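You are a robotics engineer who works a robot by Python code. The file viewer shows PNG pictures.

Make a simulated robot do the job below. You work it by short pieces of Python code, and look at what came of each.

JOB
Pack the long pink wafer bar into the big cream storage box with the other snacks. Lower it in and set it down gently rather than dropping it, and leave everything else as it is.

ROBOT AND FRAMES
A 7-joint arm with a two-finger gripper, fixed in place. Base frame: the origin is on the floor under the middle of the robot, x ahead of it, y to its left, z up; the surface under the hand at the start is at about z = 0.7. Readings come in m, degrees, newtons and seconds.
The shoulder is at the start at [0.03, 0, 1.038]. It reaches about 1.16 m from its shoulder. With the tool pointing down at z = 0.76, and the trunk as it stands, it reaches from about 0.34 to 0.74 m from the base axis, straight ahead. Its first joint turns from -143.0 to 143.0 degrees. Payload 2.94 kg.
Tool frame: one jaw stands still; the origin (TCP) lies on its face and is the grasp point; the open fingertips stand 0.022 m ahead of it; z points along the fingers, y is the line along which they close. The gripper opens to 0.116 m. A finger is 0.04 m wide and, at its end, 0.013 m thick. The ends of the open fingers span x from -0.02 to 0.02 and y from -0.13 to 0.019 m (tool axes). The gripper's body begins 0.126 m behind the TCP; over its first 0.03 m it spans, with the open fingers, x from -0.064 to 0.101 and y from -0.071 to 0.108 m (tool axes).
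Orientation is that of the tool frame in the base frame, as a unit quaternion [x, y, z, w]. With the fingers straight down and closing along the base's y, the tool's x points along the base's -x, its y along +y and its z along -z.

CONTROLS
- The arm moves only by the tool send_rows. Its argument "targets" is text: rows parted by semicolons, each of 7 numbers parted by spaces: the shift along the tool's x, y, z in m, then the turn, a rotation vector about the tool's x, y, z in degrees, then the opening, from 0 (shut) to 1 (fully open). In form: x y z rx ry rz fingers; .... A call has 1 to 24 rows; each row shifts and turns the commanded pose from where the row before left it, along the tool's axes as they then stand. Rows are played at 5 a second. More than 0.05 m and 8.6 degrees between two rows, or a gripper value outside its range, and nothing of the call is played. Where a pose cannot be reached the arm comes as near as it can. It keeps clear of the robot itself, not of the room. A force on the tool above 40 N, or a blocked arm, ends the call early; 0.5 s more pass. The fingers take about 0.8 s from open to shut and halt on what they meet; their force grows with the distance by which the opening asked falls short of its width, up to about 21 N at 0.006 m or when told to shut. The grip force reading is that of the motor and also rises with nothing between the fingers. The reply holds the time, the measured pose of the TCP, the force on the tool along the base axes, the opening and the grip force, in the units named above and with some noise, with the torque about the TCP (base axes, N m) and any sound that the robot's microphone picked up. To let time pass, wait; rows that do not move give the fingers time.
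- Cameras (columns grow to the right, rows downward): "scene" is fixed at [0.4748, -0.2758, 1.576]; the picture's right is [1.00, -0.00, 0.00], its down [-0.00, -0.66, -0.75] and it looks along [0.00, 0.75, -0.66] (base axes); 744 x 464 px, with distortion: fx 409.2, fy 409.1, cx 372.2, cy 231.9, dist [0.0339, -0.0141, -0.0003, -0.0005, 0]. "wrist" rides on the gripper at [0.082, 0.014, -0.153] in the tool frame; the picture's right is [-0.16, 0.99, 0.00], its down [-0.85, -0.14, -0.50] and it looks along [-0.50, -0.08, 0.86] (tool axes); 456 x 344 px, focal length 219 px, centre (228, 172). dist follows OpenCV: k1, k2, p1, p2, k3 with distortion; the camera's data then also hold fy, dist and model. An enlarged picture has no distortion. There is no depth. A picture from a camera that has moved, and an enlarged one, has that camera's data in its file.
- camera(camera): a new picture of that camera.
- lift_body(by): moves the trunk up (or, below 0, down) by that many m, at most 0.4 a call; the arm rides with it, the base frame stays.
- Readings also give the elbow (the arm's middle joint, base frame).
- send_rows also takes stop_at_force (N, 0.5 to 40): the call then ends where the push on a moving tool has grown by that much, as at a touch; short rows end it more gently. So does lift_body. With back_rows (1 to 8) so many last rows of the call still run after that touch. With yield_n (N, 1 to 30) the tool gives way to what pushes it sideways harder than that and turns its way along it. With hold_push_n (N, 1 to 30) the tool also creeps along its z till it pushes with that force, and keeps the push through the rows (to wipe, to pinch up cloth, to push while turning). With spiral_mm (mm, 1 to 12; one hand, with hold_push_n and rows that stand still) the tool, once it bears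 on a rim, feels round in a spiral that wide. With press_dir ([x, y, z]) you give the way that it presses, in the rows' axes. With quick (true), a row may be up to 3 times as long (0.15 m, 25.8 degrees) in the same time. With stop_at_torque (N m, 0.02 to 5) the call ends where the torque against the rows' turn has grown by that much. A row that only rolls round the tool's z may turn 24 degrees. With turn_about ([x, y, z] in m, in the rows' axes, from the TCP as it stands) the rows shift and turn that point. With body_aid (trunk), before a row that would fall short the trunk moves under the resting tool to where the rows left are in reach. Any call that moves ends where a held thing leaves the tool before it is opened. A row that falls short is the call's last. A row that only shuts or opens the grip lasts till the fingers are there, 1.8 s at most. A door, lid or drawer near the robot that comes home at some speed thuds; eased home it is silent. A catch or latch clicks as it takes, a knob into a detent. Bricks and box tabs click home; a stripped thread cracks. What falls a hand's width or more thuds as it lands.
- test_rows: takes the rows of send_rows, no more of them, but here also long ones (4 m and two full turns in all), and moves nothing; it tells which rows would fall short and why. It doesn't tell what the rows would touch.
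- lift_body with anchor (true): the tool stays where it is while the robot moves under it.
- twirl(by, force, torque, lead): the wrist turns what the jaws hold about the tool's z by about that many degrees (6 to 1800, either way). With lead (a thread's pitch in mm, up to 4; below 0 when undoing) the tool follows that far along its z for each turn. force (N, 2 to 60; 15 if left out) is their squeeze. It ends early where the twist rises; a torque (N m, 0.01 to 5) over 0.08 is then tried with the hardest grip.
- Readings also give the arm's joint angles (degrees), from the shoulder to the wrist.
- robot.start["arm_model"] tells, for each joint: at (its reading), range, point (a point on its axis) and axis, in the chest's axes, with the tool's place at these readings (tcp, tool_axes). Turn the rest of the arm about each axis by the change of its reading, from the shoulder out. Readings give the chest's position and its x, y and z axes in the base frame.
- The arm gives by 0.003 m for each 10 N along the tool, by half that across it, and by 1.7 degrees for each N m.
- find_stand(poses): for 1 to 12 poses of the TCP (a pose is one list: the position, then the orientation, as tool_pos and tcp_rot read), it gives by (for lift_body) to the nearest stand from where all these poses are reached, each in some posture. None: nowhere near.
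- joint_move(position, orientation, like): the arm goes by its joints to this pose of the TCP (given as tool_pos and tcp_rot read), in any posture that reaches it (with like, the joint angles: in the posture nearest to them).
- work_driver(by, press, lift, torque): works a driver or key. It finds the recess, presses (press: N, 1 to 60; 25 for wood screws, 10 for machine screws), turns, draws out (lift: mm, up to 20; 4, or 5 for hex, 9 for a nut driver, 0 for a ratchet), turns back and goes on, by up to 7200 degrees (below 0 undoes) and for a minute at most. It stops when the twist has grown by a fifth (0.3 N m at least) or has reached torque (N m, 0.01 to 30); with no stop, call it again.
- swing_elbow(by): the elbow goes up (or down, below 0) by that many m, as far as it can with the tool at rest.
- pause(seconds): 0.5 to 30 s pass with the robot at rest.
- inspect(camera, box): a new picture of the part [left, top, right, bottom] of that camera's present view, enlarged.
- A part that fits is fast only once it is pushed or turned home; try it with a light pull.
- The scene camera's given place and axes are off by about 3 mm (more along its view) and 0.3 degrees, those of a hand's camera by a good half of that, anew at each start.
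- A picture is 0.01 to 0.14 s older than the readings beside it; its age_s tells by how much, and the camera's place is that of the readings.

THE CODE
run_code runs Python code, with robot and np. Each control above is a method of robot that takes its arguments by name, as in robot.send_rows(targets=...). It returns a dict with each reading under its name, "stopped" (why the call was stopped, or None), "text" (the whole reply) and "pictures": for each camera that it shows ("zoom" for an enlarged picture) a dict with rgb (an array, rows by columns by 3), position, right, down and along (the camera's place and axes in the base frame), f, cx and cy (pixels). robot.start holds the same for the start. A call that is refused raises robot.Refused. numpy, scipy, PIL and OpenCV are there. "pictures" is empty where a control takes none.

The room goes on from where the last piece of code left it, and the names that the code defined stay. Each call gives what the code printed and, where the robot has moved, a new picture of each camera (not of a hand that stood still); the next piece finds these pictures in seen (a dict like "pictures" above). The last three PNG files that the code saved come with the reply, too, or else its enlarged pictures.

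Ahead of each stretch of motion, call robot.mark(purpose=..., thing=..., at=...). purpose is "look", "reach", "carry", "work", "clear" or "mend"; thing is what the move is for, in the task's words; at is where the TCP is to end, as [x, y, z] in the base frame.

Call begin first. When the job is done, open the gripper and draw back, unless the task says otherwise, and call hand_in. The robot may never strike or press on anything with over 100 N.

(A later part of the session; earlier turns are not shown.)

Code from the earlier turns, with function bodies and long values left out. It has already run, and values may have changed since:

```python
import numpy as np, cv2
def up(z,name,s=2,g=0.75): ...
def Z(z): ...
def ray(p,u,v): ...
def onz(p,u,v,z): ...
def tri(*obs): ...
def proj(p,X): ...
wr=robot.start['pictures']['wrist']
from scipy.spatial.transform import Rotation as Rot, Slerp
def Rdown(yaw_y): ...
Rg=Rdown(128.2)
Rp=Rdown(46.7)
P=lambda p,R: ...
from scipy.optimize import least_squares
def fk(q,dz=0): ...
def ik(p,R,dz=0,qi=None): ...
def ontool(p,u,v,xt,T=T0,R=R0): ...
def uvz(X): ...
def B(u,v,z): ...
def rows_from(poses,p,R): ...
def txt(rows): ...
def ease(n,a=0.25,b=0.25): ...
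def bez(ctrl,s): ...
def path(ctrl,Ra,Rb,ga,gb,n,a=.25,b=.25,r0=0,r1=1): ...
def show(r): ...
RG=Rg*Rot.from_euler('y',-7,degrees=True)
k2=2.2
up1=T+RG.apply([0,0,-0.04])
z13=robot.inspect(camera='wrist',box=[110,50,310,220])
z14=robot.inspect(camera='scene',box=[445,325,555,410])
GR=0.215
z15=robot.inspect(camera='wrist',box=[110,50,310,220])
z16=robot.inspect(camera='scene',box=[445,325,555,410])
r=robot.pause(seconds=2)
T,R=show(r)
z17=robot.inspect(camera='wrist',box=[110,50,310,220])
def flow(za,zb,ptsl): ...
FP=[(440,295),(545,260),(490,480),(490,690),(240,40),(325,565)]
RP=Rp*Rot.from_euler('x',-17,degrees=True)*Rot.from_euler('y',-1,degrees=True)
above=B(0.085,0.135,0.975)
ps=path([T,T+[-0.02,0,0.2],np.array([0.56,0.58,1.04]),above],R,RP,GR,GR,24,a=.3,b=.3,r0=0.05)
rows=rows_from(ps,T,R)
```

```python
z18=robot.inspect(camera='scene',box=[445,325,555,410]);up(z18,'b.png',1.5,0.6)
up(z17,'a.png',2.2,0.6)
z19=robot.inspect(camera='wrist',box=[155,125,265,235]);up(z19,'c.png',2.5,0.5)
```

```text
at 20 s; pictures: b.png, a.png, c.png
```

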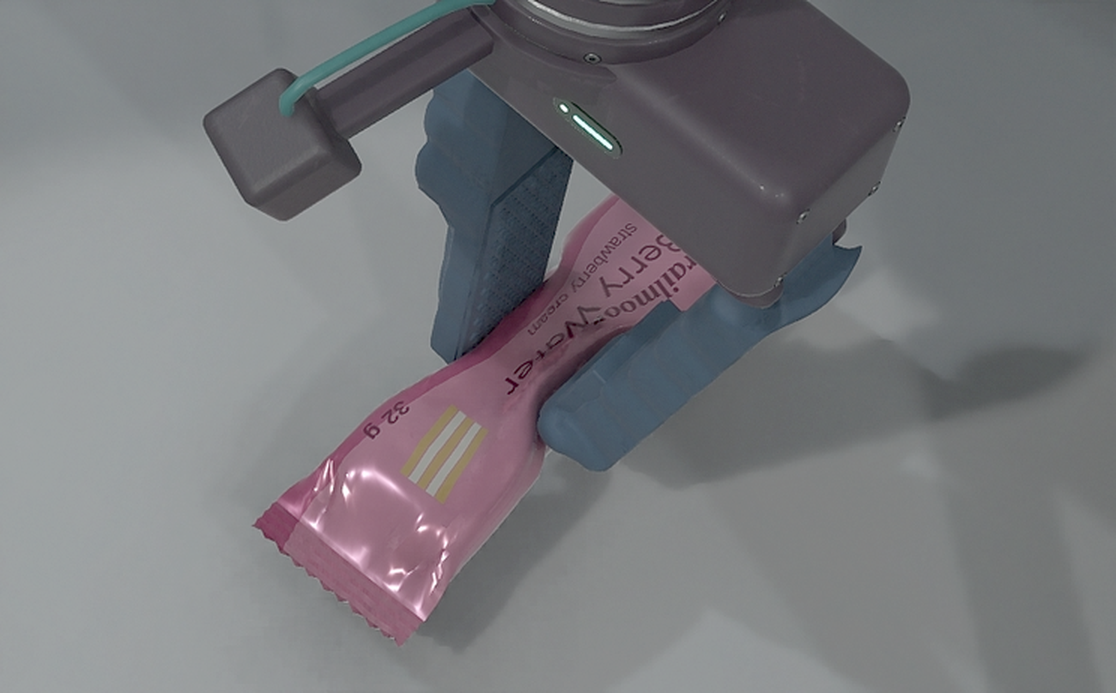

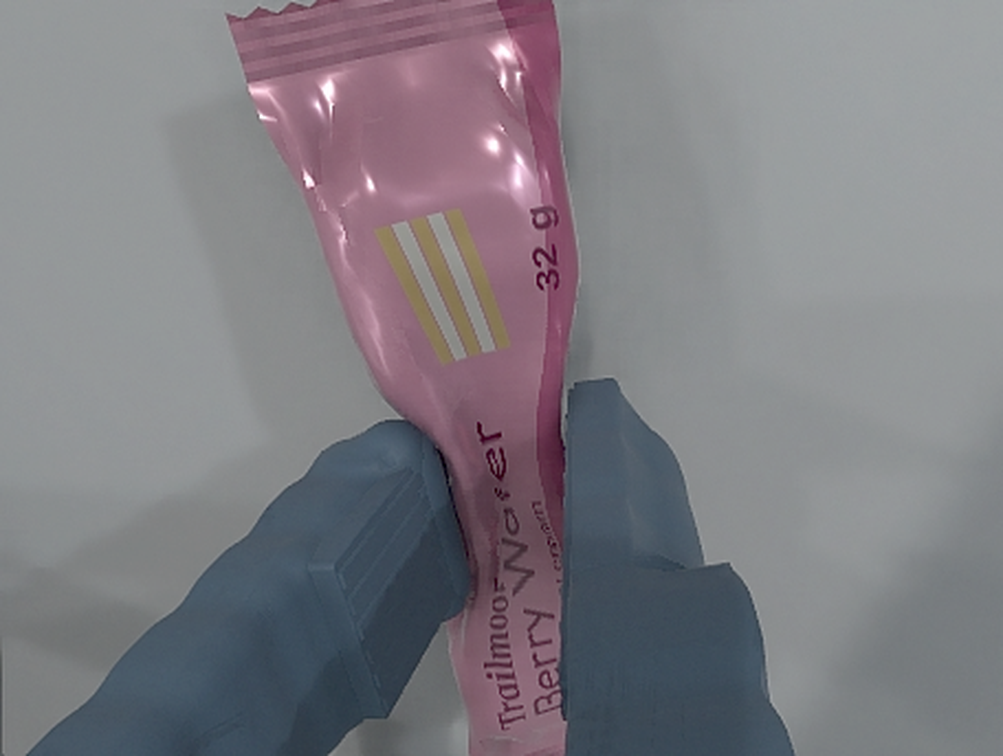

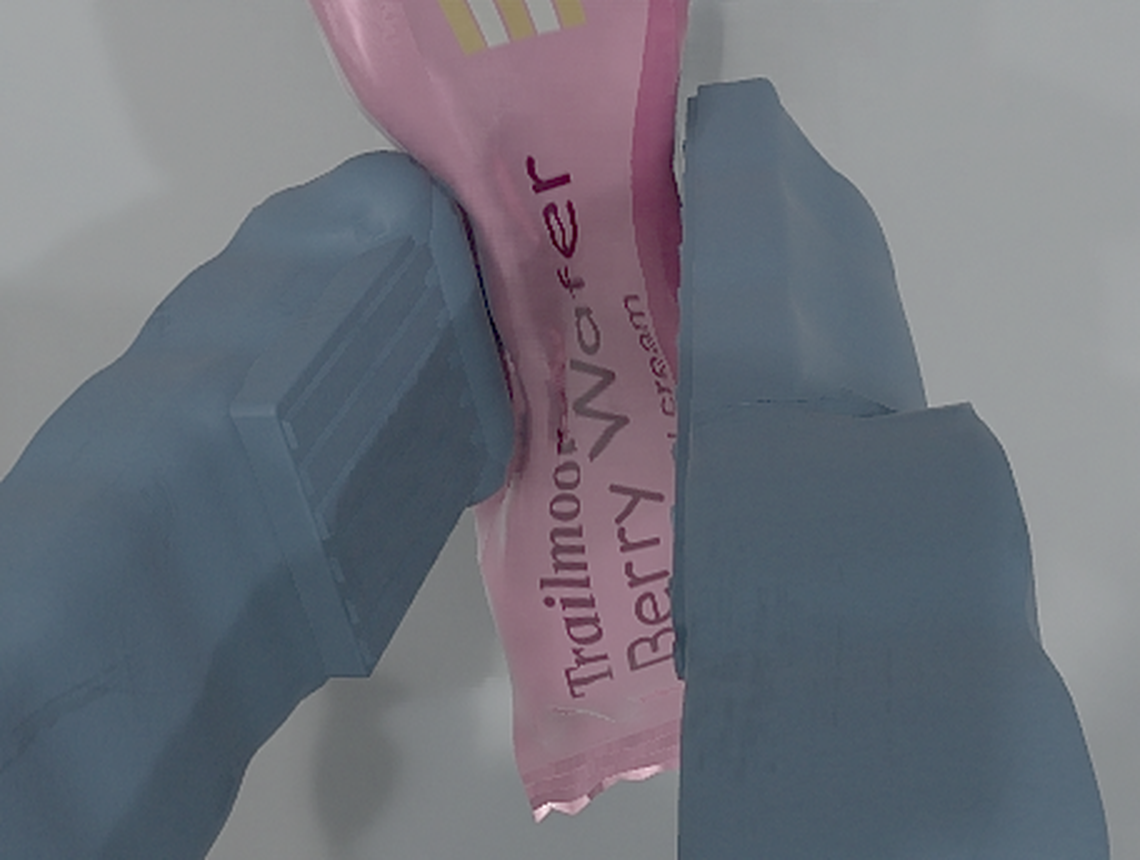

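```python
Wz=Z(z17)
def yz(u,v,xt=0.017): return ontool(Wz,u/k2,v/k2,xt,T,R)
print('fixed',yz(572,382),yz(615,378))
tips=[ontool(wr,145/2,340/2,0.017)]+[yz(*a) for a in [(145,459),(305,429),(355,423),(372,422),(390,420)]]
for w,t in zip([.1158,.0736,.0416,.0309,.0272,.0234],tips): print(w,t)
pads=[ontool(wr,146/2,395/2,0.017)]+[yz(*a) for a in [(120,592),(260,568),(303,565),(318,565),(335,566)]]
for w,t in zip([.1158,.0736,.0416,.0309,.0272,.0234],pads): print('pad',w,t)
tips=np.array(tips)[:,1:];pads=np.array(pads)[:,1:]
s=least_squares(lambda p:np.r_[np.linalg.norm(tips-p[:2],axis=1)-p[2],np.linalg.norm(pads-p[:2],axis=1)-p[3]],[-0.05,-0.12,0.14,0.1]);print(s.x,s.fun)
for w,a in [(.0736,(205,545)),(.0416,(365,510)),(.0309,(412,500)),(.0234,(447,490))]:
    o,d=ray(Wz,a[0]/k2,a[1]/k2);o=R.inv().apply(o-T);d=R.inv().apply(d)
    print('lip',w,[ (o+d*(z-o[2])/d[2]) for z in (0.005,0.012,0.02)])
o,d=ray(Wz,566/k2,500/k2);o=R.inv().apply(o-T);d=R.inv().apply(d);print('fixed face',o,o+d*(0.02-o[2])/d[2])
# bar in the hand now
for n,a,b in [('corner',(226,12),(403,646)),('logo',(445,286),(444,454)),('r',(480,425),(508,392)),('W',(512,575),(575,325))]:
    x,e=tri((Wz,a[0]/k2,a[1]/k2),(Z(z18),b[0]/1.5,b[1]/1.5));print(n,x,R.inv().apply(x-T),e)
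```

```text
fixed [0.017  0.0026 0.022 ] [0.017  0.0108 0.0205]
0.1158 [ 0.017  -0.1221 -0.0001]
0.0736 [ 0.017  -0.0809  0.0174]
0.0416 [ 0.017  -0.0494  0.0197]
0.0309 [ 0.017  -0.0393  0.0187]
0.0272 [ 0.017  -0.0358  0.0178]
0.0234 [ 0.017  -0.0322  0.0173]
pad 0.1158 [ 0.017  -0.0936 -0.0428]
pad 0.0736 [ 0.017  -0.064  -0.0338]
pad 0.0416 [ 0.017  -0.0429 -0.0328]
pad 0.0309 [ 0.017  -0.0362 -0.0338]
pad 0.0272 [ 0.017  -0.0338 -0.0344]
pad 0.0234 [ 0.017  -0.0311 -0.0355]
[-0.0534 -0.1129  0.1324  0.0807] [-0.0003  0.0008  0.0003 -0.     -0.0005 -0.0004  0.0002 -0.0008  0.0001
  0.0003  0.0002 -0.0001]
lip 0.0736 [array([ 0.003 , -0.0697,  0.005 ]), array([-0.0006, -0.0735,  0.012 ]), array([-0.0046, -0.0778,  0.02  ])]
lip 0.0416 [array([ 0.0052, -0.038 ,  0.005 ]), array([ 0.0018, -0.0403,  0.012 ]), array([-0.0022, -0.043 ,  0.02  ])]
lip 0.0309 [array([ 0.0058, -0.0289,  0.005 ]), array([ 0.0024, -0.0309,  0.012 ]), array([-0.0015, -0.0331,  0.02  ])]
lip 0.0234 [array([ 0.0067, -0.0221,  0.005 ]), array([ 0.0033, -0.0238,  0.012 ]), array([-0.0005, -0.0257,  0.02  ])]
fixed face [ 0.0828  0.0153 -0.1533] [-0.0067 -0.0027  0.02  ]
corner [0.7013 0.131  0.7304] [ 0.0851 -0.042   0.0216] [0.0022, 0.0022]
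logo [0.7216 0.1793 0.7389] [ 0.0387 -0.0166  0.0184] [0.0011, 0.0011]
r [0.7427 0.1964 0.7405] [ 0.0114 -0.0162  0.0201] [0.0006, 0.0006]
W [0.7643 0.2135 0.7493] [-0.0169 -0.0162  0.0145] [0.0018, 0.0018]
at 20 s; pictures: none, as the robot has not moved
```

```python
RG2=Rg*Rot.from_euler('x',-5,degrees=True)
sd=np.array([0.685,0.222,0.7305])
ps=path([T,T+[-0.02,0.003,-0.02],sd+[0.005,0,0.008],sd],R,RG2,GR,GR,6,a=.35,b=.45)
ydir=Rg.apply([0,1,0])
ps2=[(sd+ydir*0.005,RG2,0.32),(sd+ydir*0.010,RG2,0.43),(sd+ydir*0.014,RG2,0.52)]
t=robot.test_rows(targets=txt(rows_from(ps+ps2+[(sd+ydir*0.014+[0,0,-0.012],RG2,0.5)],T,R)))['text'];print(t)
if 'every row' in t:
    robot.mark(purpose='mend',thing='long pink wafer bar',at=[float(x) for x in sd+ydir*0.014+[0,0,-0.008]])
    r=robot.send_rows(targets=txt(rows_from(ps+ps2,T,R)));T,R=show(r);print(r['text'])
    z20=robot.inspect(camera='wrist',box=[90,40,330,240]);up(z20,'a.png',2.5,0.6)
    z21=robot.inspect(camera='scene',box=[415,325,535,415]);up(z21,'b.png',1.5,0.6)
```

```text
every row is in reach
{'stopped': None, 'time': 21.7, 'tool_pos': [0.6775, 0.2341, 0.7309], 'tcp_rot': [-0.326, 0.945, 0.042, -0.011], 'wrist_force': [-0.2, 0.2, -0.8], 'torque': [0.04, -0.02, 0.0], 'width': 0.0599, 'grip_force': 0.0, 'joint angles': [-22.6, 31.1, 3.5, 4.7, 5.4, 23.2, -24.4], 'elbow': [0.4999, 0.1556, 1.155], 'trunk travel left (down, up)': [-0.215, 0.275]}
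time: 21.7
tool_pos: [0.6775, 0.2341, 0.7309]
tcp_rot: [-0.326, 0.945, 0.042, -0.011]
wrist_force: [-0.2, 0.2, -0.8]
torque: [0.04, -0.02, 0.0]
width: 0.0599
grip_force: 0.0
joint angles: [-22.6, 31.1, 3.5, 4.7, 5.4, 23.2, -24.4]
elbow: [0.4999, 0.1556, 1.155]
joints allow a turn about the tool's z of: [200.0, -160.0]
trunk travel left (down, up): [-0.215, 0.275]
chest position: [0.0033, 0.0008, 1.1198]
chest axes: [[1.0, 0.0, -0.0024], [0.0, 1.0, -0.0011], [0.0024, 0.0011, 1.0]]
at 22 s; pictures: scene, wrist, a.png, b.png
```

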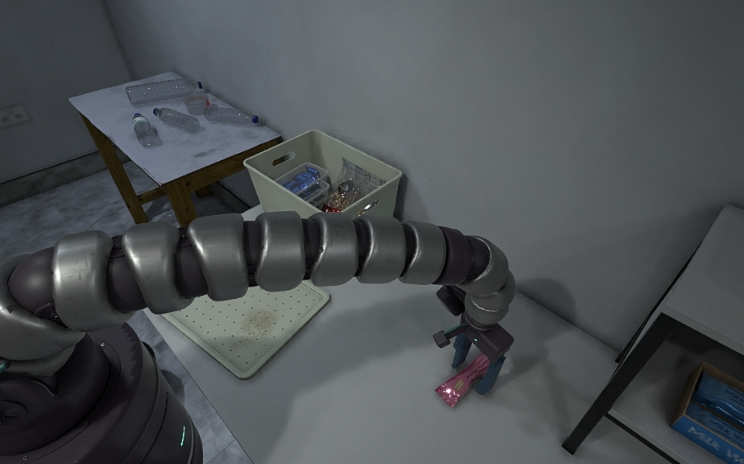

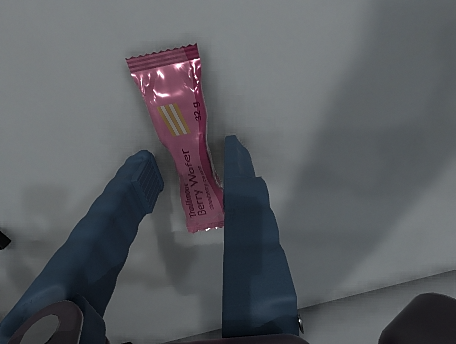

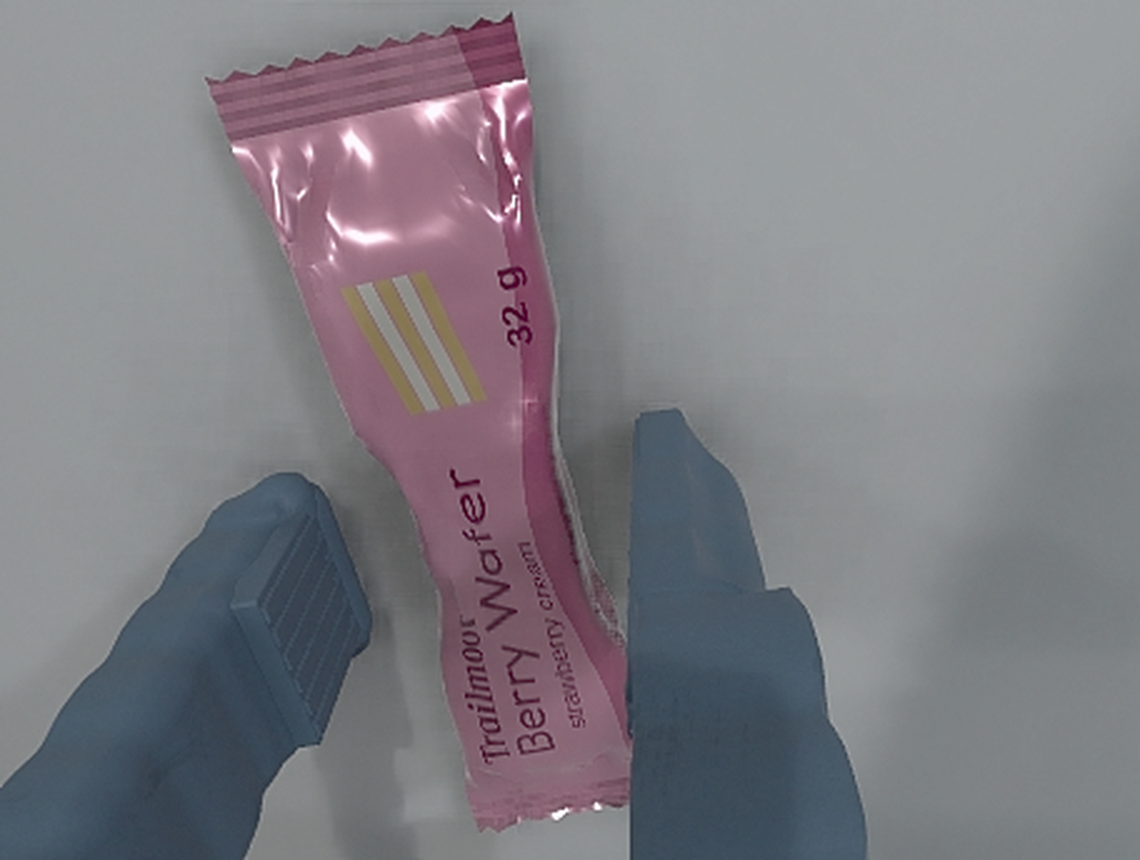

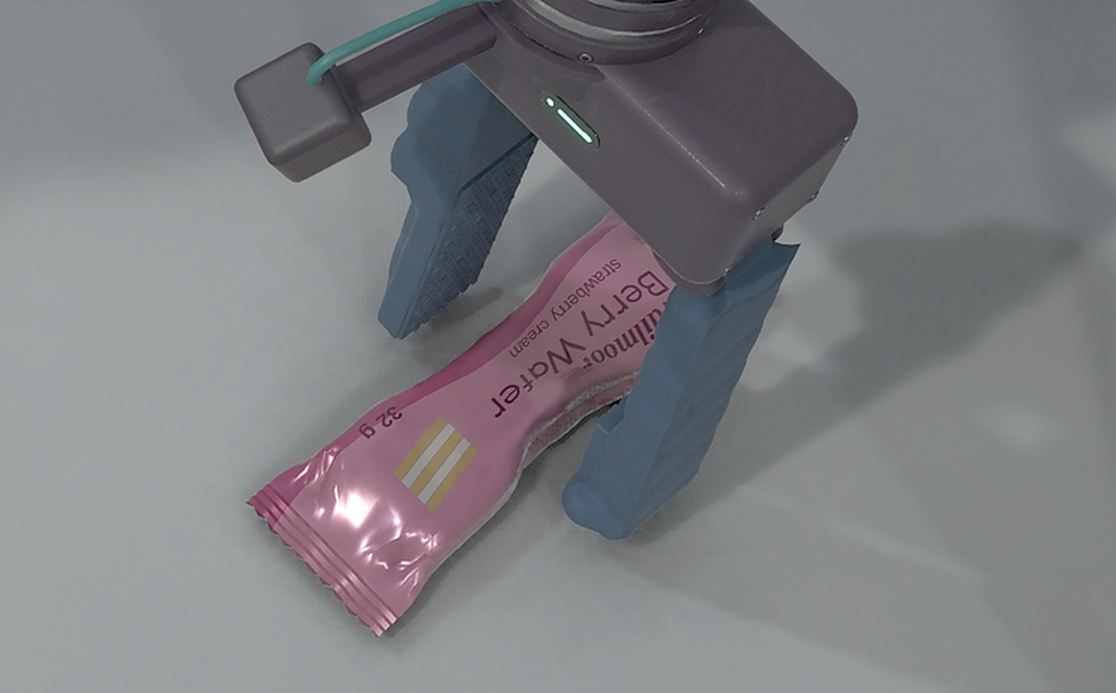

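```python
W20=Z(z20)
for n,c in dict(nl=(205,77),nr=(513,12),fl=(478,832),wl=(408,500),wl2=(432,580),wr=(565,455),wr2=(598,570),bl=(355,432),br=(560,320),bl2=(441,670)).items():
    print(n,Rg.inv().apply(onz(W20,c[0]/2.5,c[1]/2.5,0.704)-T))
for n,a,b in [('corner',(205,77),(380,638)),('corner2',(513,12),(246,502)),('logo',(414,343),(436,464)),('r',(452,471),(493,413)),('W',(497,625),(566,352))]:
    x,e=tri((W20,a[0]/2.5,a[1]/2.5),(Z(z21),b[0]/1.5,b[1]/1.5));print(n,x,Rg.inv().apply(x-T),e)
print(Rg.inv().apply(R.apply([[0,0,0.022],[0,-0.06,0.012],[0,-0.067,0.019],[0.017,0,0.022],[-0.017,0,0.022]])))
```

```text
nl [ 0.0868 -0.0555  0.0269]
nr [ 0.0872 -0.0035  0.0269]
fl [-0.0888 -0.0562  0.0269]
wl [ 0.0058 -0.0459  0.0269]
wl2 [-0.0138 -0.0465  0.0269]
wr [ 0.0089 -0.0119  0.0269]
wr2 [-0.0193 -0.0106  0.0269]
bl [ 0.0223 -0.0516  0.0269]
br [ 0.0363 -0.0069  0.0269]
bl2 [-0.0374 -0.0512  0.0269]
corner [0.6454 0.1365 0.7029] [ 0.0856 -0.0569  0.028 ] [0.0016, 0.0016]
corner2 [0.6126 0.177  0.7029] [ 0.0863 -0.0047  0.028 ] [0.0015, 0.0015]
logo [0.6683 0.1836 0.7112] [ 0.0385 -0.034   0.0197] [0.0008, 0.0008]
r [0.6881 0.1995 0.7115] [ 0.0131 -0.0337  0.0194] [0.0001, 0.0001]
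W [0.7146 0.2202 0.7127] [-0.0205 -0.0338  0.0182] [0.0021, 0.0021]
[[-0.0001  0.0019  0.0219]
 [ 0.     -0.0587  0.0171]
 [ 0.     -0.0651  0.0247]
 [ 0.0169  0.0019  0.022 ]
 [-0.0171  0.0019  0.0218]]
at 22 s; pictures: none, as the robot has not moved
```

```python
a=T+ydir*-0.006+[0,0,-0.003]
ps=[(T+ydir*-0.003+[0,0,-0.001],RG2,0.485),(a,RG2,0.45)]+[(a+[0,0,-0.0012*i],RG2,0.45) for i in range(1,11)]
r=robot.send_rows(targets=txt(rows_from(ps,T,R)),stop_at_force=3);T,R=show(r);print(r['text'])
z20=robot.inspect(camera='wrist',box=[90,40,330,240]);up(z20,'a.png',2.5,0.6)
z21=robot.inspect(camera='scene',box=[415,325,535,415]);up(z21,'b.png',1.5,0.6)
```

```text
{'stopped': "stopped in row 9: the force on the tool changed by as much as was asked; the commanded pose now lies on the row's line, as far along as the tool got", 'time': 24.0, 'tool_pos': [0.6809, 0.2298, 0.7224], 'tcp_rot': [-0.33, 0.943, 0.041, -0.013], 'wrist_force': [-0.7, 0.2, 1.4], 'torque': [-0.06, -0.08, 0.03], 'width': 0.0515, 'grip_force': 0.0, 'joint angles': [-22.0, 31.9, 3.4, 3.7, 5.5, 23.8, -25.1], 'elbow': [0.5048, 0.1533, 1.1425], 'trunk travel left (down, up)': [-0.215, 0.275]}
time: 24.0
tool_pos: [0.6809, 0.2298, 0.7224]
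tcp_rot: [-0.33, 0.943, 0.041, -0.013]
wrist_force: [-0.7, 0.2, 1.4]
torque: [-0.06, -0.08, 0.03]
width: 0.0515
grip_force: 0.0
joint angles: [-22.0, 31.9, 3.4, 3.7, 5.5, 23.8, -25.1]
elbow: [0.5048, 0.1533, 1.1425]
joints allow a turn about the tool's z of: [200.0, -150.0]
trunk travel left (down, up): [-0.215, 0.275]
chest position: [0.0034, 0.0007, 1.1198]
chest axes: [[1.0, 0.0, -0.0025], [0.0, 1.0, -0.0009], [0.0025, 0.0009, 1.0]]
stopped in row 9: the force on the tool changed by as much as was asked; the commanded pose now lies on the row's line, as far along as the tool got
at 24 s; pictures: scene, wrist, a.png, b.png
```

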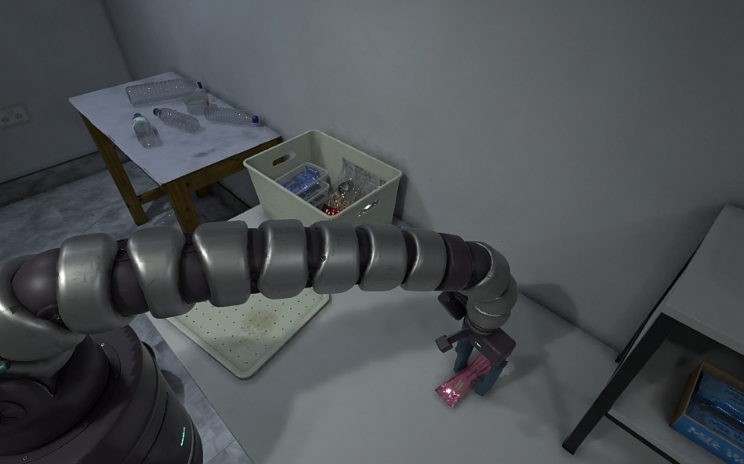

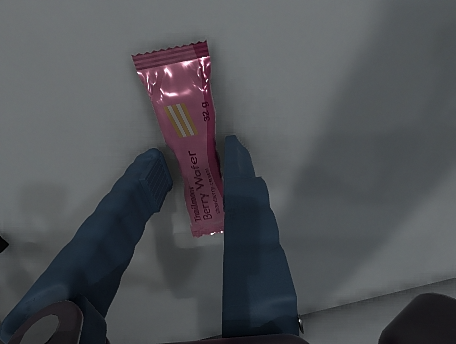

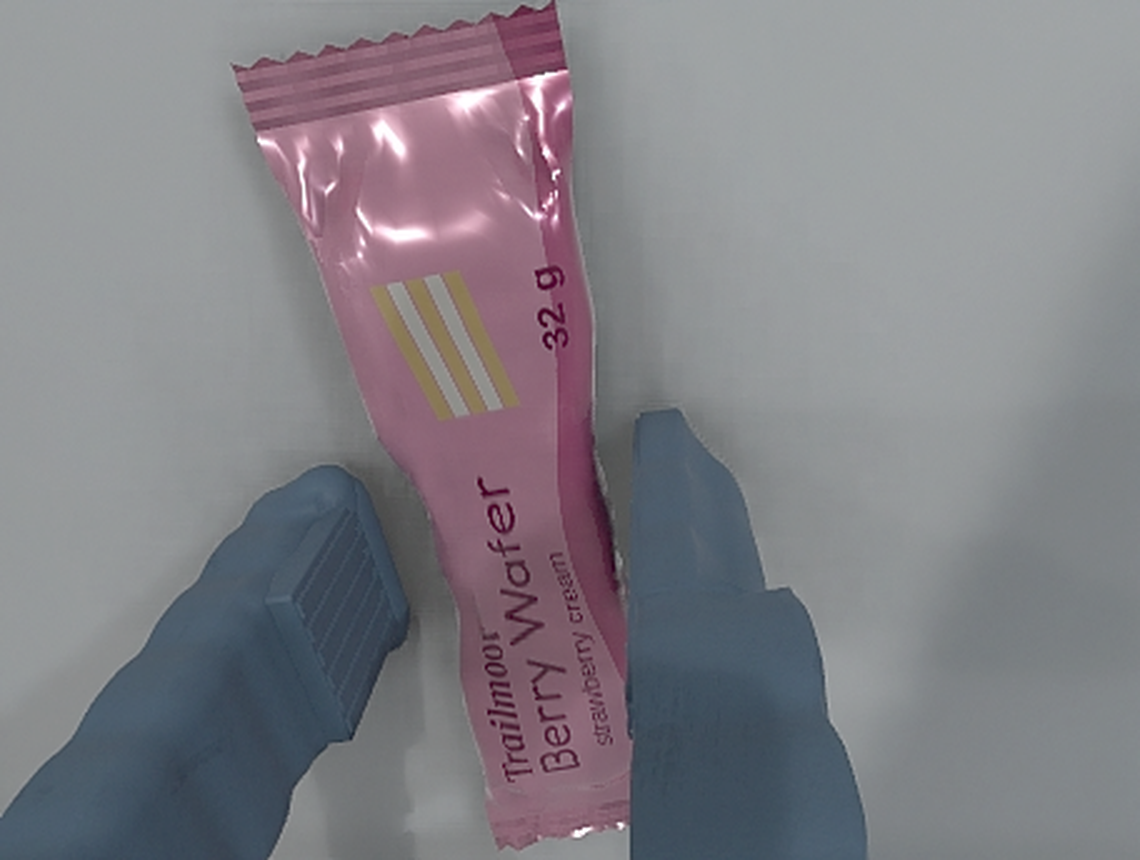

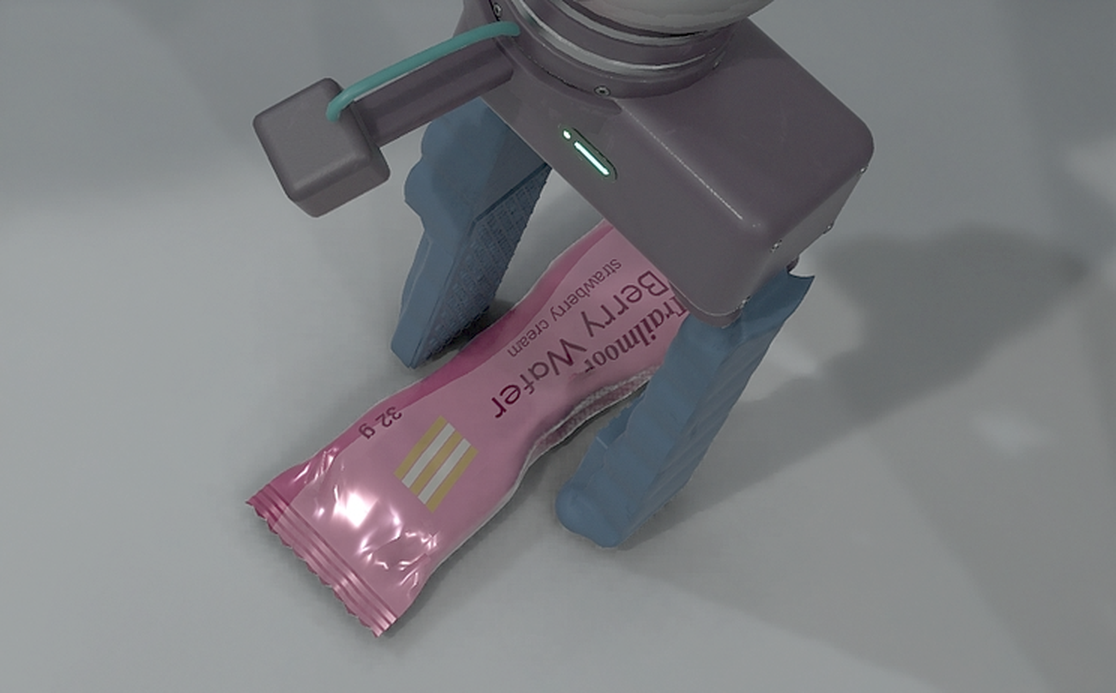

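```python
tip=T+R.apply([0,0,0.022])
ps=[]
for dy,dz,tl,gq in [(-0.002,-0.0003,0,0.39),(-0.004,-0.0012,0,0.33),(-0.006,-0.0021,0.5,0.28),(-0.007,-0.0023,1.5,0.24),(-0.008,-0.0023,3,0.195),(-0.008,-0.0023,3,0.195)]:
    Rr=R*Rot.from_euler('x',-tl,degrees=True)
    ps.append((tip+ydir*dy+[0,0,dz]-Rr.apply([0,0,0.022]),Rr,gq))
r=robot.send_rows(targets=txt(rows_from(ps,T,R)));T,R=show(r);print(r['text'])
z20=robot.inspect(camera='wrist',box=[110,50,310,220]);up(z20,'a.png',2.2,0.6)
z21=robot.inspect(camera='scene',box=[415,325,535,415]);up(z21,'b.png',1.5,0.6)
```

```text
{'stopped': None, 'time': 25.6, 'tool_pos': [0.6856, 0.2226, 0.7224], 'tcp_rot': [-0.328, 0.942, 0.067, -0.024], 'wrist_force': [-0.3, 0.4, 2.5], 'torque': [0.01, -0.04, -0.03], 'width': 0.0211, 'grip_force': 1.5, 'joint angles': [-19.8, 33.5, 3.4, 1.1, 8.7, 26.3, -27.1], 'elbow': [0.5108, 0.136, 1.1242], 'trunk travel left (down, up)': [-0.215, 0.275]}
time: 25.6
tool_pos: [0.6856, 0.2226, 0.7224]
tcp_rot: [-0.328, 0.942, 0.067, -0.024]
wrist_force: [-0.3, 0.4, 2.5]
torque: [0.01, -0.04, -0.03]
width: 0.0211
grip_force: 1.5
joint angles: [-19.8, 33.5, 3.4, 1.1, 8.7, 26.3, -27.1]
elbow: [0.5108, 0.136, 1.1242]
joints allow a turn about the tool's z of: [200.0, -150.0]
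trunk travel left (down, up): [-0.215, 0.275]
chest position: [0.0032, 0.0005, 1.1198]
chest axes: [[1.0, 0.0, -0.0023], [0.0, 1.0, -0.0008], [0.0023, 0.0008, 1.0]]
at 26 s; pictures: scene, wrist, a.png, b.png
```

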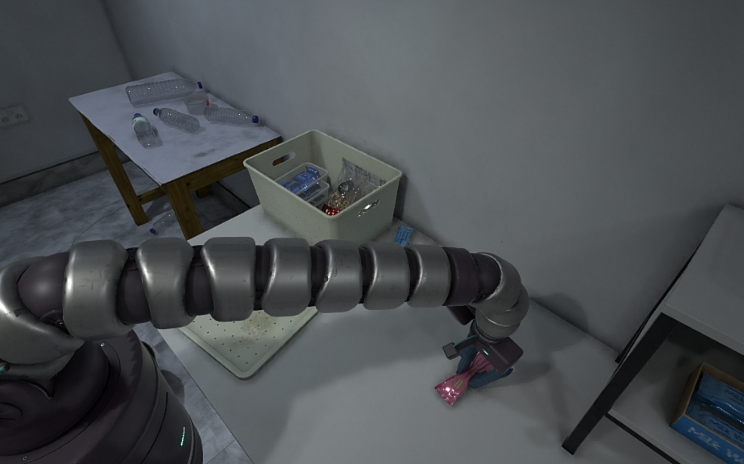

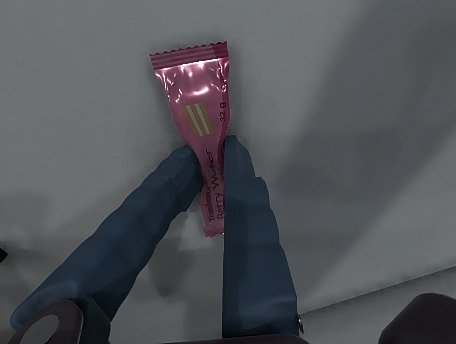

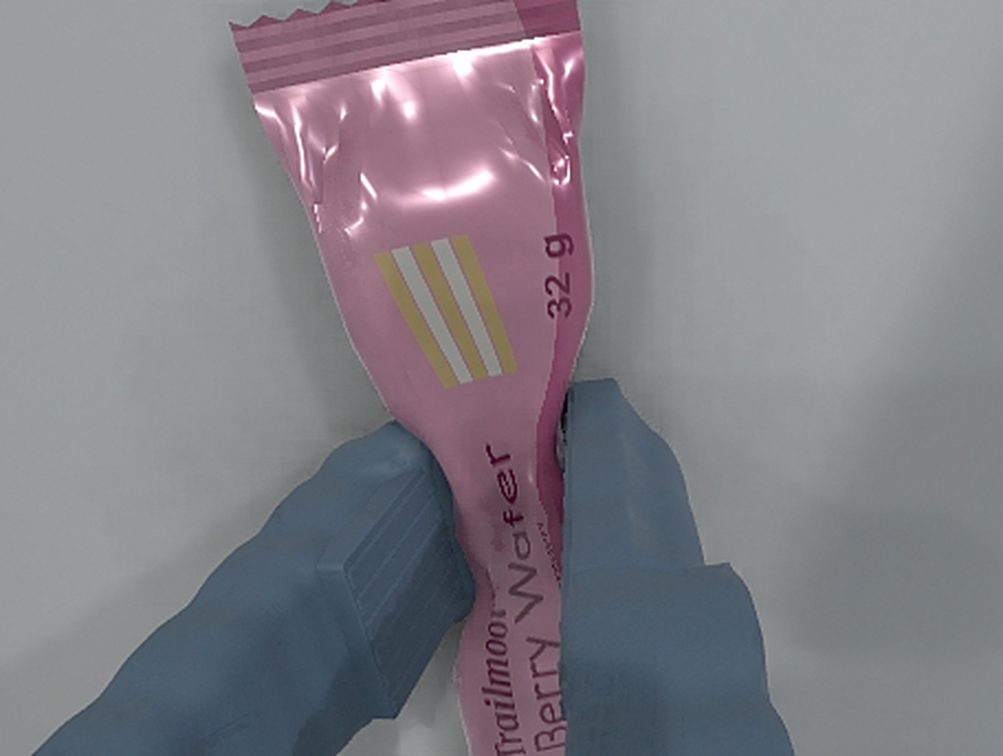

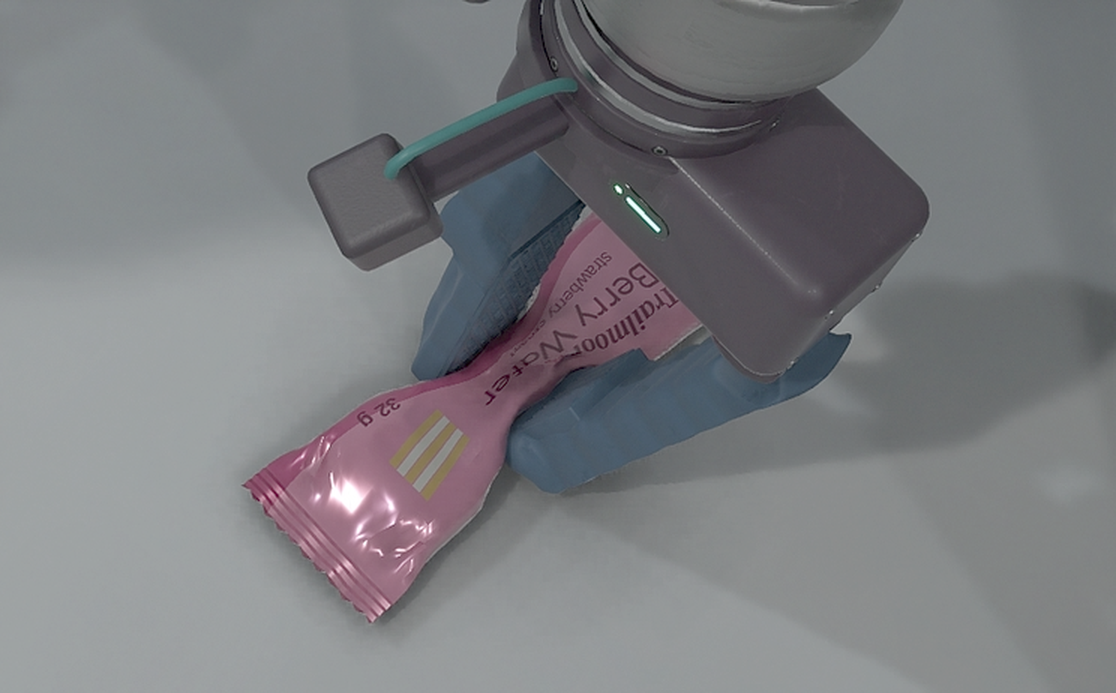

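```python
GR=0.195
robot.mark(purpose='carry',thing='long pink wafer bar',at=[float(x) for x in B(0.125,0.135,0.77)])
r=robot.send_rows(targets=txt(rows_from(path([T,T+[0,0,0.035]],R,R,GR,GR,5,a=.5,b=.3),T,R)));T,R=show(r)
z22=robot.inspect(camera='wrist',box=[110,50,310,220]);up(z22,'a.png',2.2,0.6)
r=robot.pause(seconds=1.5);T,R=show(r)
z23=robot.inspect(camera='wrist',box=[110,50,310,220]);up(z23,'b.png',2.2,0.6)
z24=robot.inspect(camera='scene',box=[415,315,535,405]);up(z24,'c.png',1.5,0.6)
def tm(za,zb,ptsl,h=14,s=14):
    a=cv2.cvtColor(Z(za)['rgb'],cv2.COLOR_RGB2GRAY);b=cv2.cvtColor(Z(zb)['rgb'],cv2.COLOR_RGB2GRAY);out=[]
    a=cv2.resize(a,None,fx=4,fy=4,interpolation=cv2.INTER_CUBIC);b=cv2.resize(b,None,fx=4,fy=4,interpolation=cv2.INTER_CUBIC)
    for u,v in ptsl:
        u=int(u/k2*4);v=int(v/k2*4);H=h*4;Q=s*4
        m=cv2.matchTemplate(b[v-H-Q:v+H+Q,u-H-Q:u+H+Q],a[v-H:v+H,u-H:u+H],cv2.TM_CCOEFF_NORMED)
        _,mx,_,l=cv2.minMaxLoc(m);out.append(((l[0]-Q)/4,(l[1]-Q)/4,round(mx,2)))
    return out
FP=[(420,255),(556,280),(497,470),(515,590),(515,680)]
print(tm(z20,z22,FP));print(tm(z22,z23,FP))
```

```text
{'stopped': None, 'time': 28.2, 'tool_pos': [0.6868, 0.2214, 0.7563], 'tcp_rot': [-0.327, 0.942, 0.066, -0.027], 'wrist_force': [0.3, -0.1, -0.5], 'torque': [0.0, 0.0, 0.03], 'width': 0.0211, 'grip_force': 0.1, 'joint angles': [-19.6, 31.6, 3.2, 2.4, 7.9, 26.5, -26.8], 'elbow': [0.5162, 0.1352, 1.1591], 'trunk travel left (down, up)': [-0.215, 0.275]}
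{'stopped': None, 'time': 29.7, 'tool_pos': [0.6866, 0.2214, 0.7562], 'tcp_rot': [-0.327, 0.942, 0.066, -0.027], 'wrist_force': [0.2, 1.0, -0.2], 'torque': [0.02, 0.0, 0.01], 'width': 0.0211, 'grip_force': 0.0, 'joint angles': [-19.6, 31.6, 3.2, 2.4, 7.9, 26.4, -26.8], 'elbow': [0.5141, 0.1374, 1.1585], 'trunk travel left (down, up)': [-0.215, 0.275]}
[(-14.0, -9.75, 0.42), (-8.5, 9.5, -0.24), (-8.75, -13.25, 0.44), (-7.0, -14.0, 0.36), (-8.0, -12.5, 0.32)]
[(0.0, 0.0, 0.98), (0.0, 0.0, 0.99), (4.5, 7.5, 0.85), (0.25, 0.0, 0.93), (0.25, 0.5, 0.92)]
at 30 s; pictures: scene, wrist, a.png, b.png, c.png
```

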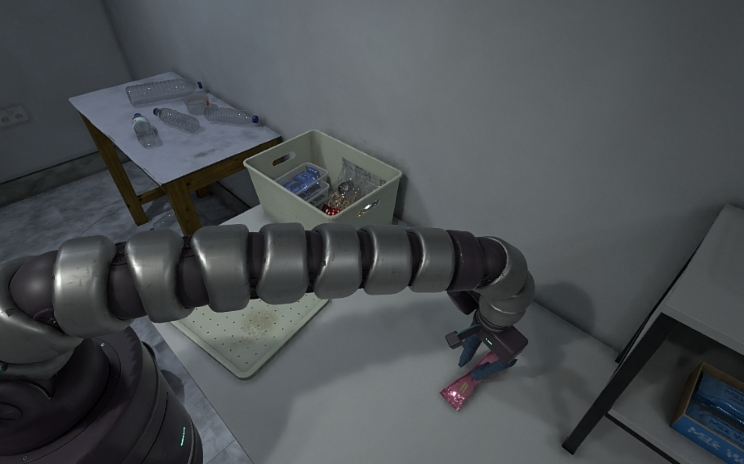

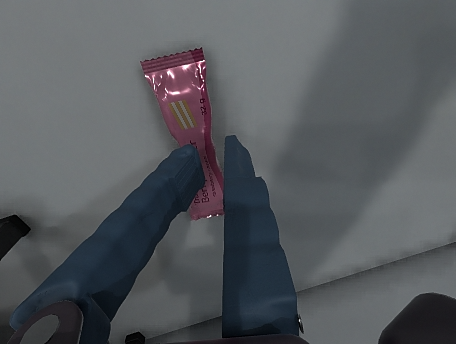

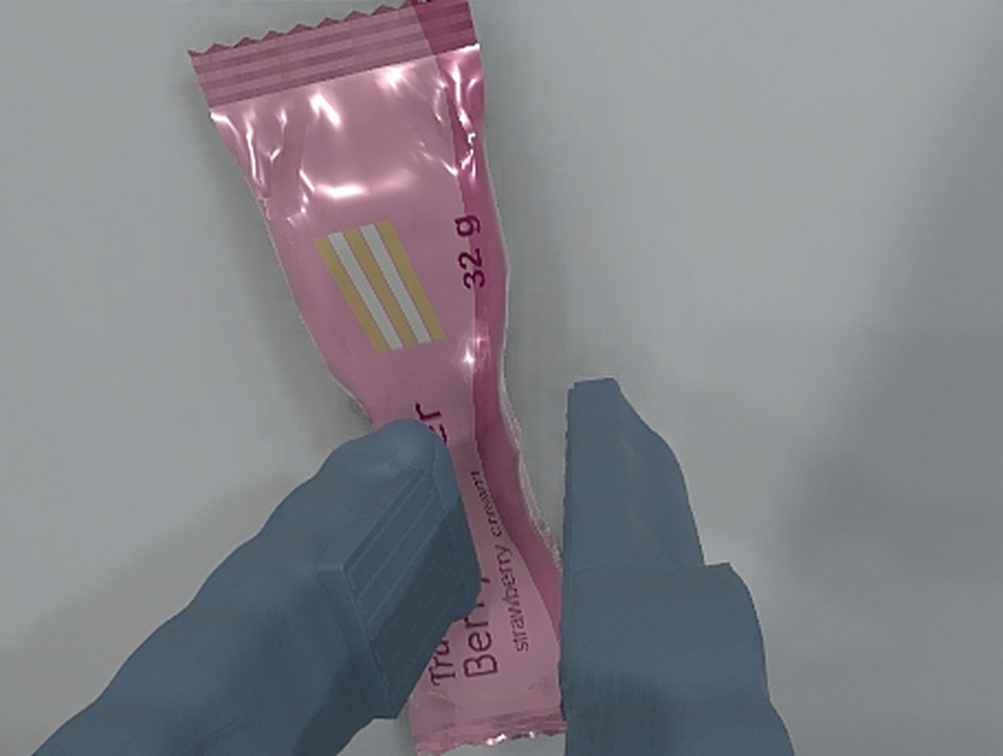

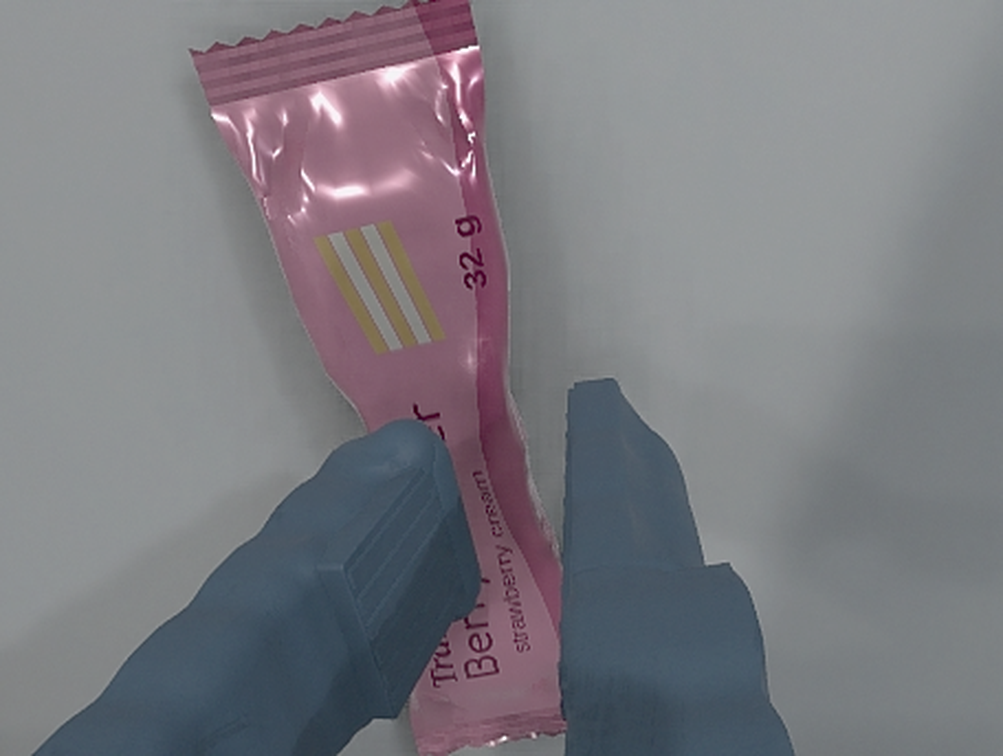

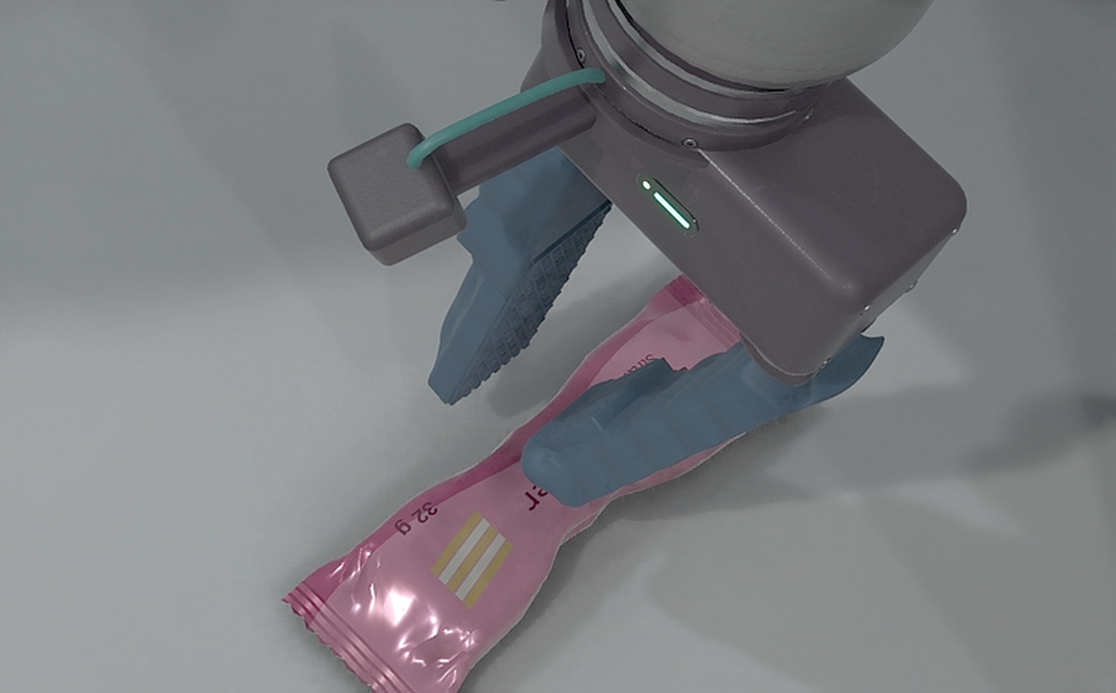

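```python
z25=robot.inspect(camera='wrist',box=[90,35,330,235]);up(z25,'a.png',2.5,0.6)
def barmask(p):
    a=p['rgb'].astype(int);return ((a[...,0]-a[...,1])>18)
p=Z(z25);m=barmask(p);vs,us=np.nonzero(m)
X=np.array([onz(p,u,v,0.704) for u,v in zip(us[::2],vs[::2])]);L=Rg.inv().apply(X-T)
print(L[:,0].min(),L[:,0].max())
for x in np.arange(-0.08,0.085,0.01):
    s=L[abs(L[:,0]-x)<0.002]
    if len(s): print(round(x,3),s[:,1].min().round(4),s[:,1].max().round(4))
```

```text
-0.08899910095271668 0.08467977359310912
-0.08 -0.0505 -0.0115
-0.07 -0.0484 -0.0105
-0.06 -0.0427 -0.0079
-0.05 -0.0348 -0.006
-0.04 -0.0237 -0.0043
-0.03 -0.0227 -0.0055
-0.02 -0.0226 -0.0077
-0.01 -0.0226 -0.0073
-0.0 -0.0242 -0.0074
0.01 -0.04 -0.0073
0.02 -0.0442 -0.0047
0.03 -0.0456 -0.0032
0.04 -0.0462 -0.0023
0.05 -0.0466 -0.0024
0.06 -0.048 -0.0009
0.07 -0.0502 0.001
0.08 -0.0504 0.0007
at 30 s; pictures: a.png
```

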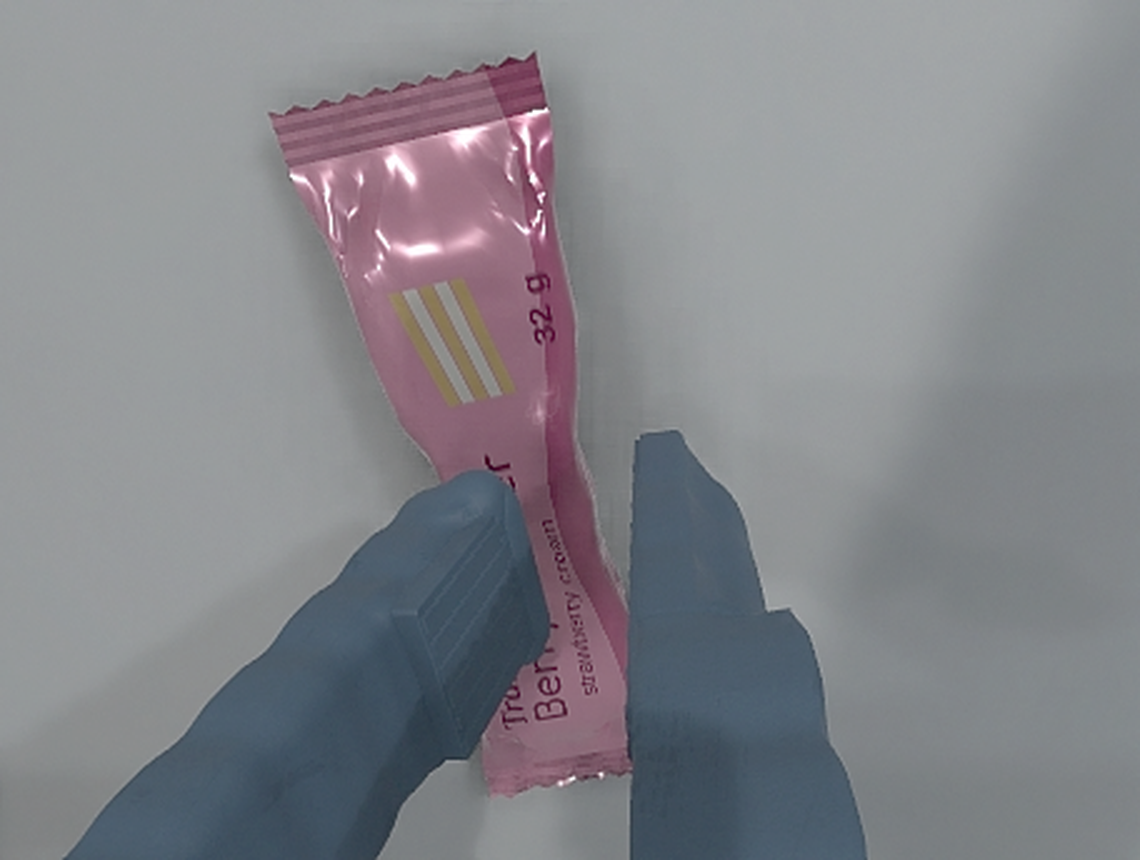

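```python
TZ=0.7005
tipc=T+Rg.apply([-0.002,-0.003,0]);tipc[2]=TZ
def pose_tip(tip,tilt):
    Rr=Rg*Rot.from_euler('x',-tilt,degrees=True);return tip-Rr.apply([0,0,0.022]),Rr
def lipgap(w,tilt):  # how far the lip's underside is below the fixed tip
    yc=-(w+0.0075);zc=0.0095-(yc+0.0534)**2/0.25;a=np.radians(tilt)
    return zc*np.cos(a)-yc*np.sin(a)+0.0075-0.022*np.cos(a)
print([(w,t,round(lipgap(w,t),4)) for w,t in [(.05,7),(.042,7),(.035,7.5),(.03,9),(.025,11.5),(.021,14),(.017,16),(.013,16)]])
p1,R1=pose_tip(tipc+[0,0,0.011],7);p2,R2=pose_tip(tipc+ydir*-0.008,16)
t=robot.test_rows(targets=txt(rows_from([(p1,R1,.43),(p2,R2,.2)],T,R)))['text'];print(t)
if 'every row' in t:
    robot.mark(purpose='mend',thing='long pink wafer bar',at=[float(x) for x in p2])
    sl=Slerp([0,1],Rot.concatenate([R,R1]))
    ps=[(T+(p1-T)*s,sl(s),gq) for s,gq in [(0.04,.35),(0.15,.44),(0.35,.44),(0.7,.44),(1,.44)]]
    ps+=[(p1+[0,0,-0.0015*i],R1,.44) for i in range(1,8)]
    r=robot.send_rows(targets=txt(rows_from(ps,T,R)),stop_at_force=3);T,R=show(r);print(r['text'])
    print('fixed tip',T+R.apply([0,0,.022]))
    z20=robot.inspect(camera='wrist',box=[110,50,310,220]);up(z20,'a.png',2.2,0.6)
    z21=robot.inspect(camera='scene',box=[420,330,540,420]);up(z21,'b.png',1.5,0.6)
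```

```text
[(0.05, 7, np.float64(0.002)), (0.042, 7, np.float64(0.0011)), (0.035, 7.5, np.float64(0.0002)), (0.03, 9, np.float64(0.0)), (0.025, 11.5, np.float64(0.0)), (0.021, 14, np.float64(-0.0001)), (0.017, 16, np.float64(-0.001)), (0.013, 16, np.float64(-0.003))]
would fall short: row 2 (row 2: joint 2 at its end (1 is at the shoulder); short by 0.008 m and 4.0 degrees; the last pose is in reach with the trunk moved by -0.1 m; with body_aid the robot looks for a place from which the rows are in reach)
at 30 s; pictures: scene, wrist
```

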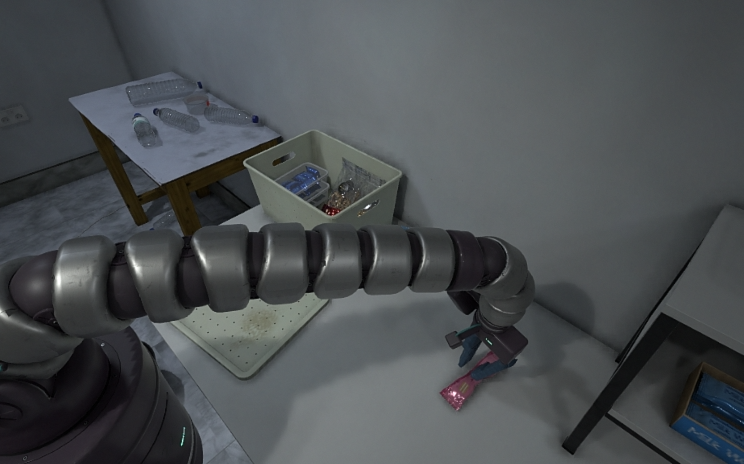

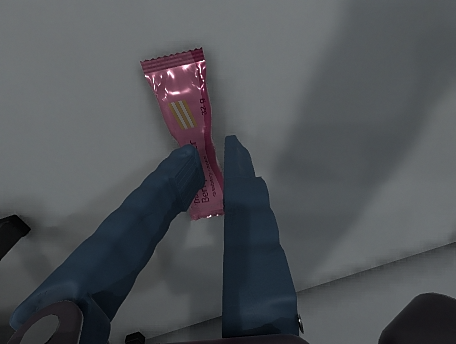

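```python
for tl in (12,13,14,16):
    p2,R2=pose_tip(tipc+ydir*-0.005,tl)
    print(tl,robot.test_rows(targets=txt(rows_from([(p1,R1,.43),(p2,R2,.2)],T,R)))['text'])
    print('  ',robot.find_stand(poses=[P(p2,R2),P(p2+[0,0,0.04],R2),P(above,RP),P(B(0.13,0.135,0.76),RP)])['text'])
```

```text
12 every row is in reach
   by: -0.1
13 would fall short: row 2 (row 2: joint 2 at its end (1 is at the shoulder); short by 0.004 m and 2.0 degrees; the last pose is in reach with the trunk moved by -0.05 m; with body_aid the robot looks for a place from which the rows are in reach)
   by: -0.1
14 would fall short: row 2 (row 2: joint 2 at its end (1 is at the shoulder); short by 0.005 m and 2.0 degrees; the last pose is in reach with the trunk moved by -0.05 m; with body_aid the robot looks for a place from which the rows are in reach)
   by: -0.1
16 would fall short: row 2 (row 2: joint 2 at its end (1 is at the shoulder); short by 0.007 m and 4.0 degrees; the last pose is in reach with the trunk moved by -0.1 m; with body_aid the robot looks for a place from which the rows are in reach)
   by: None
at 30 s; pictures: scene, wrist
```

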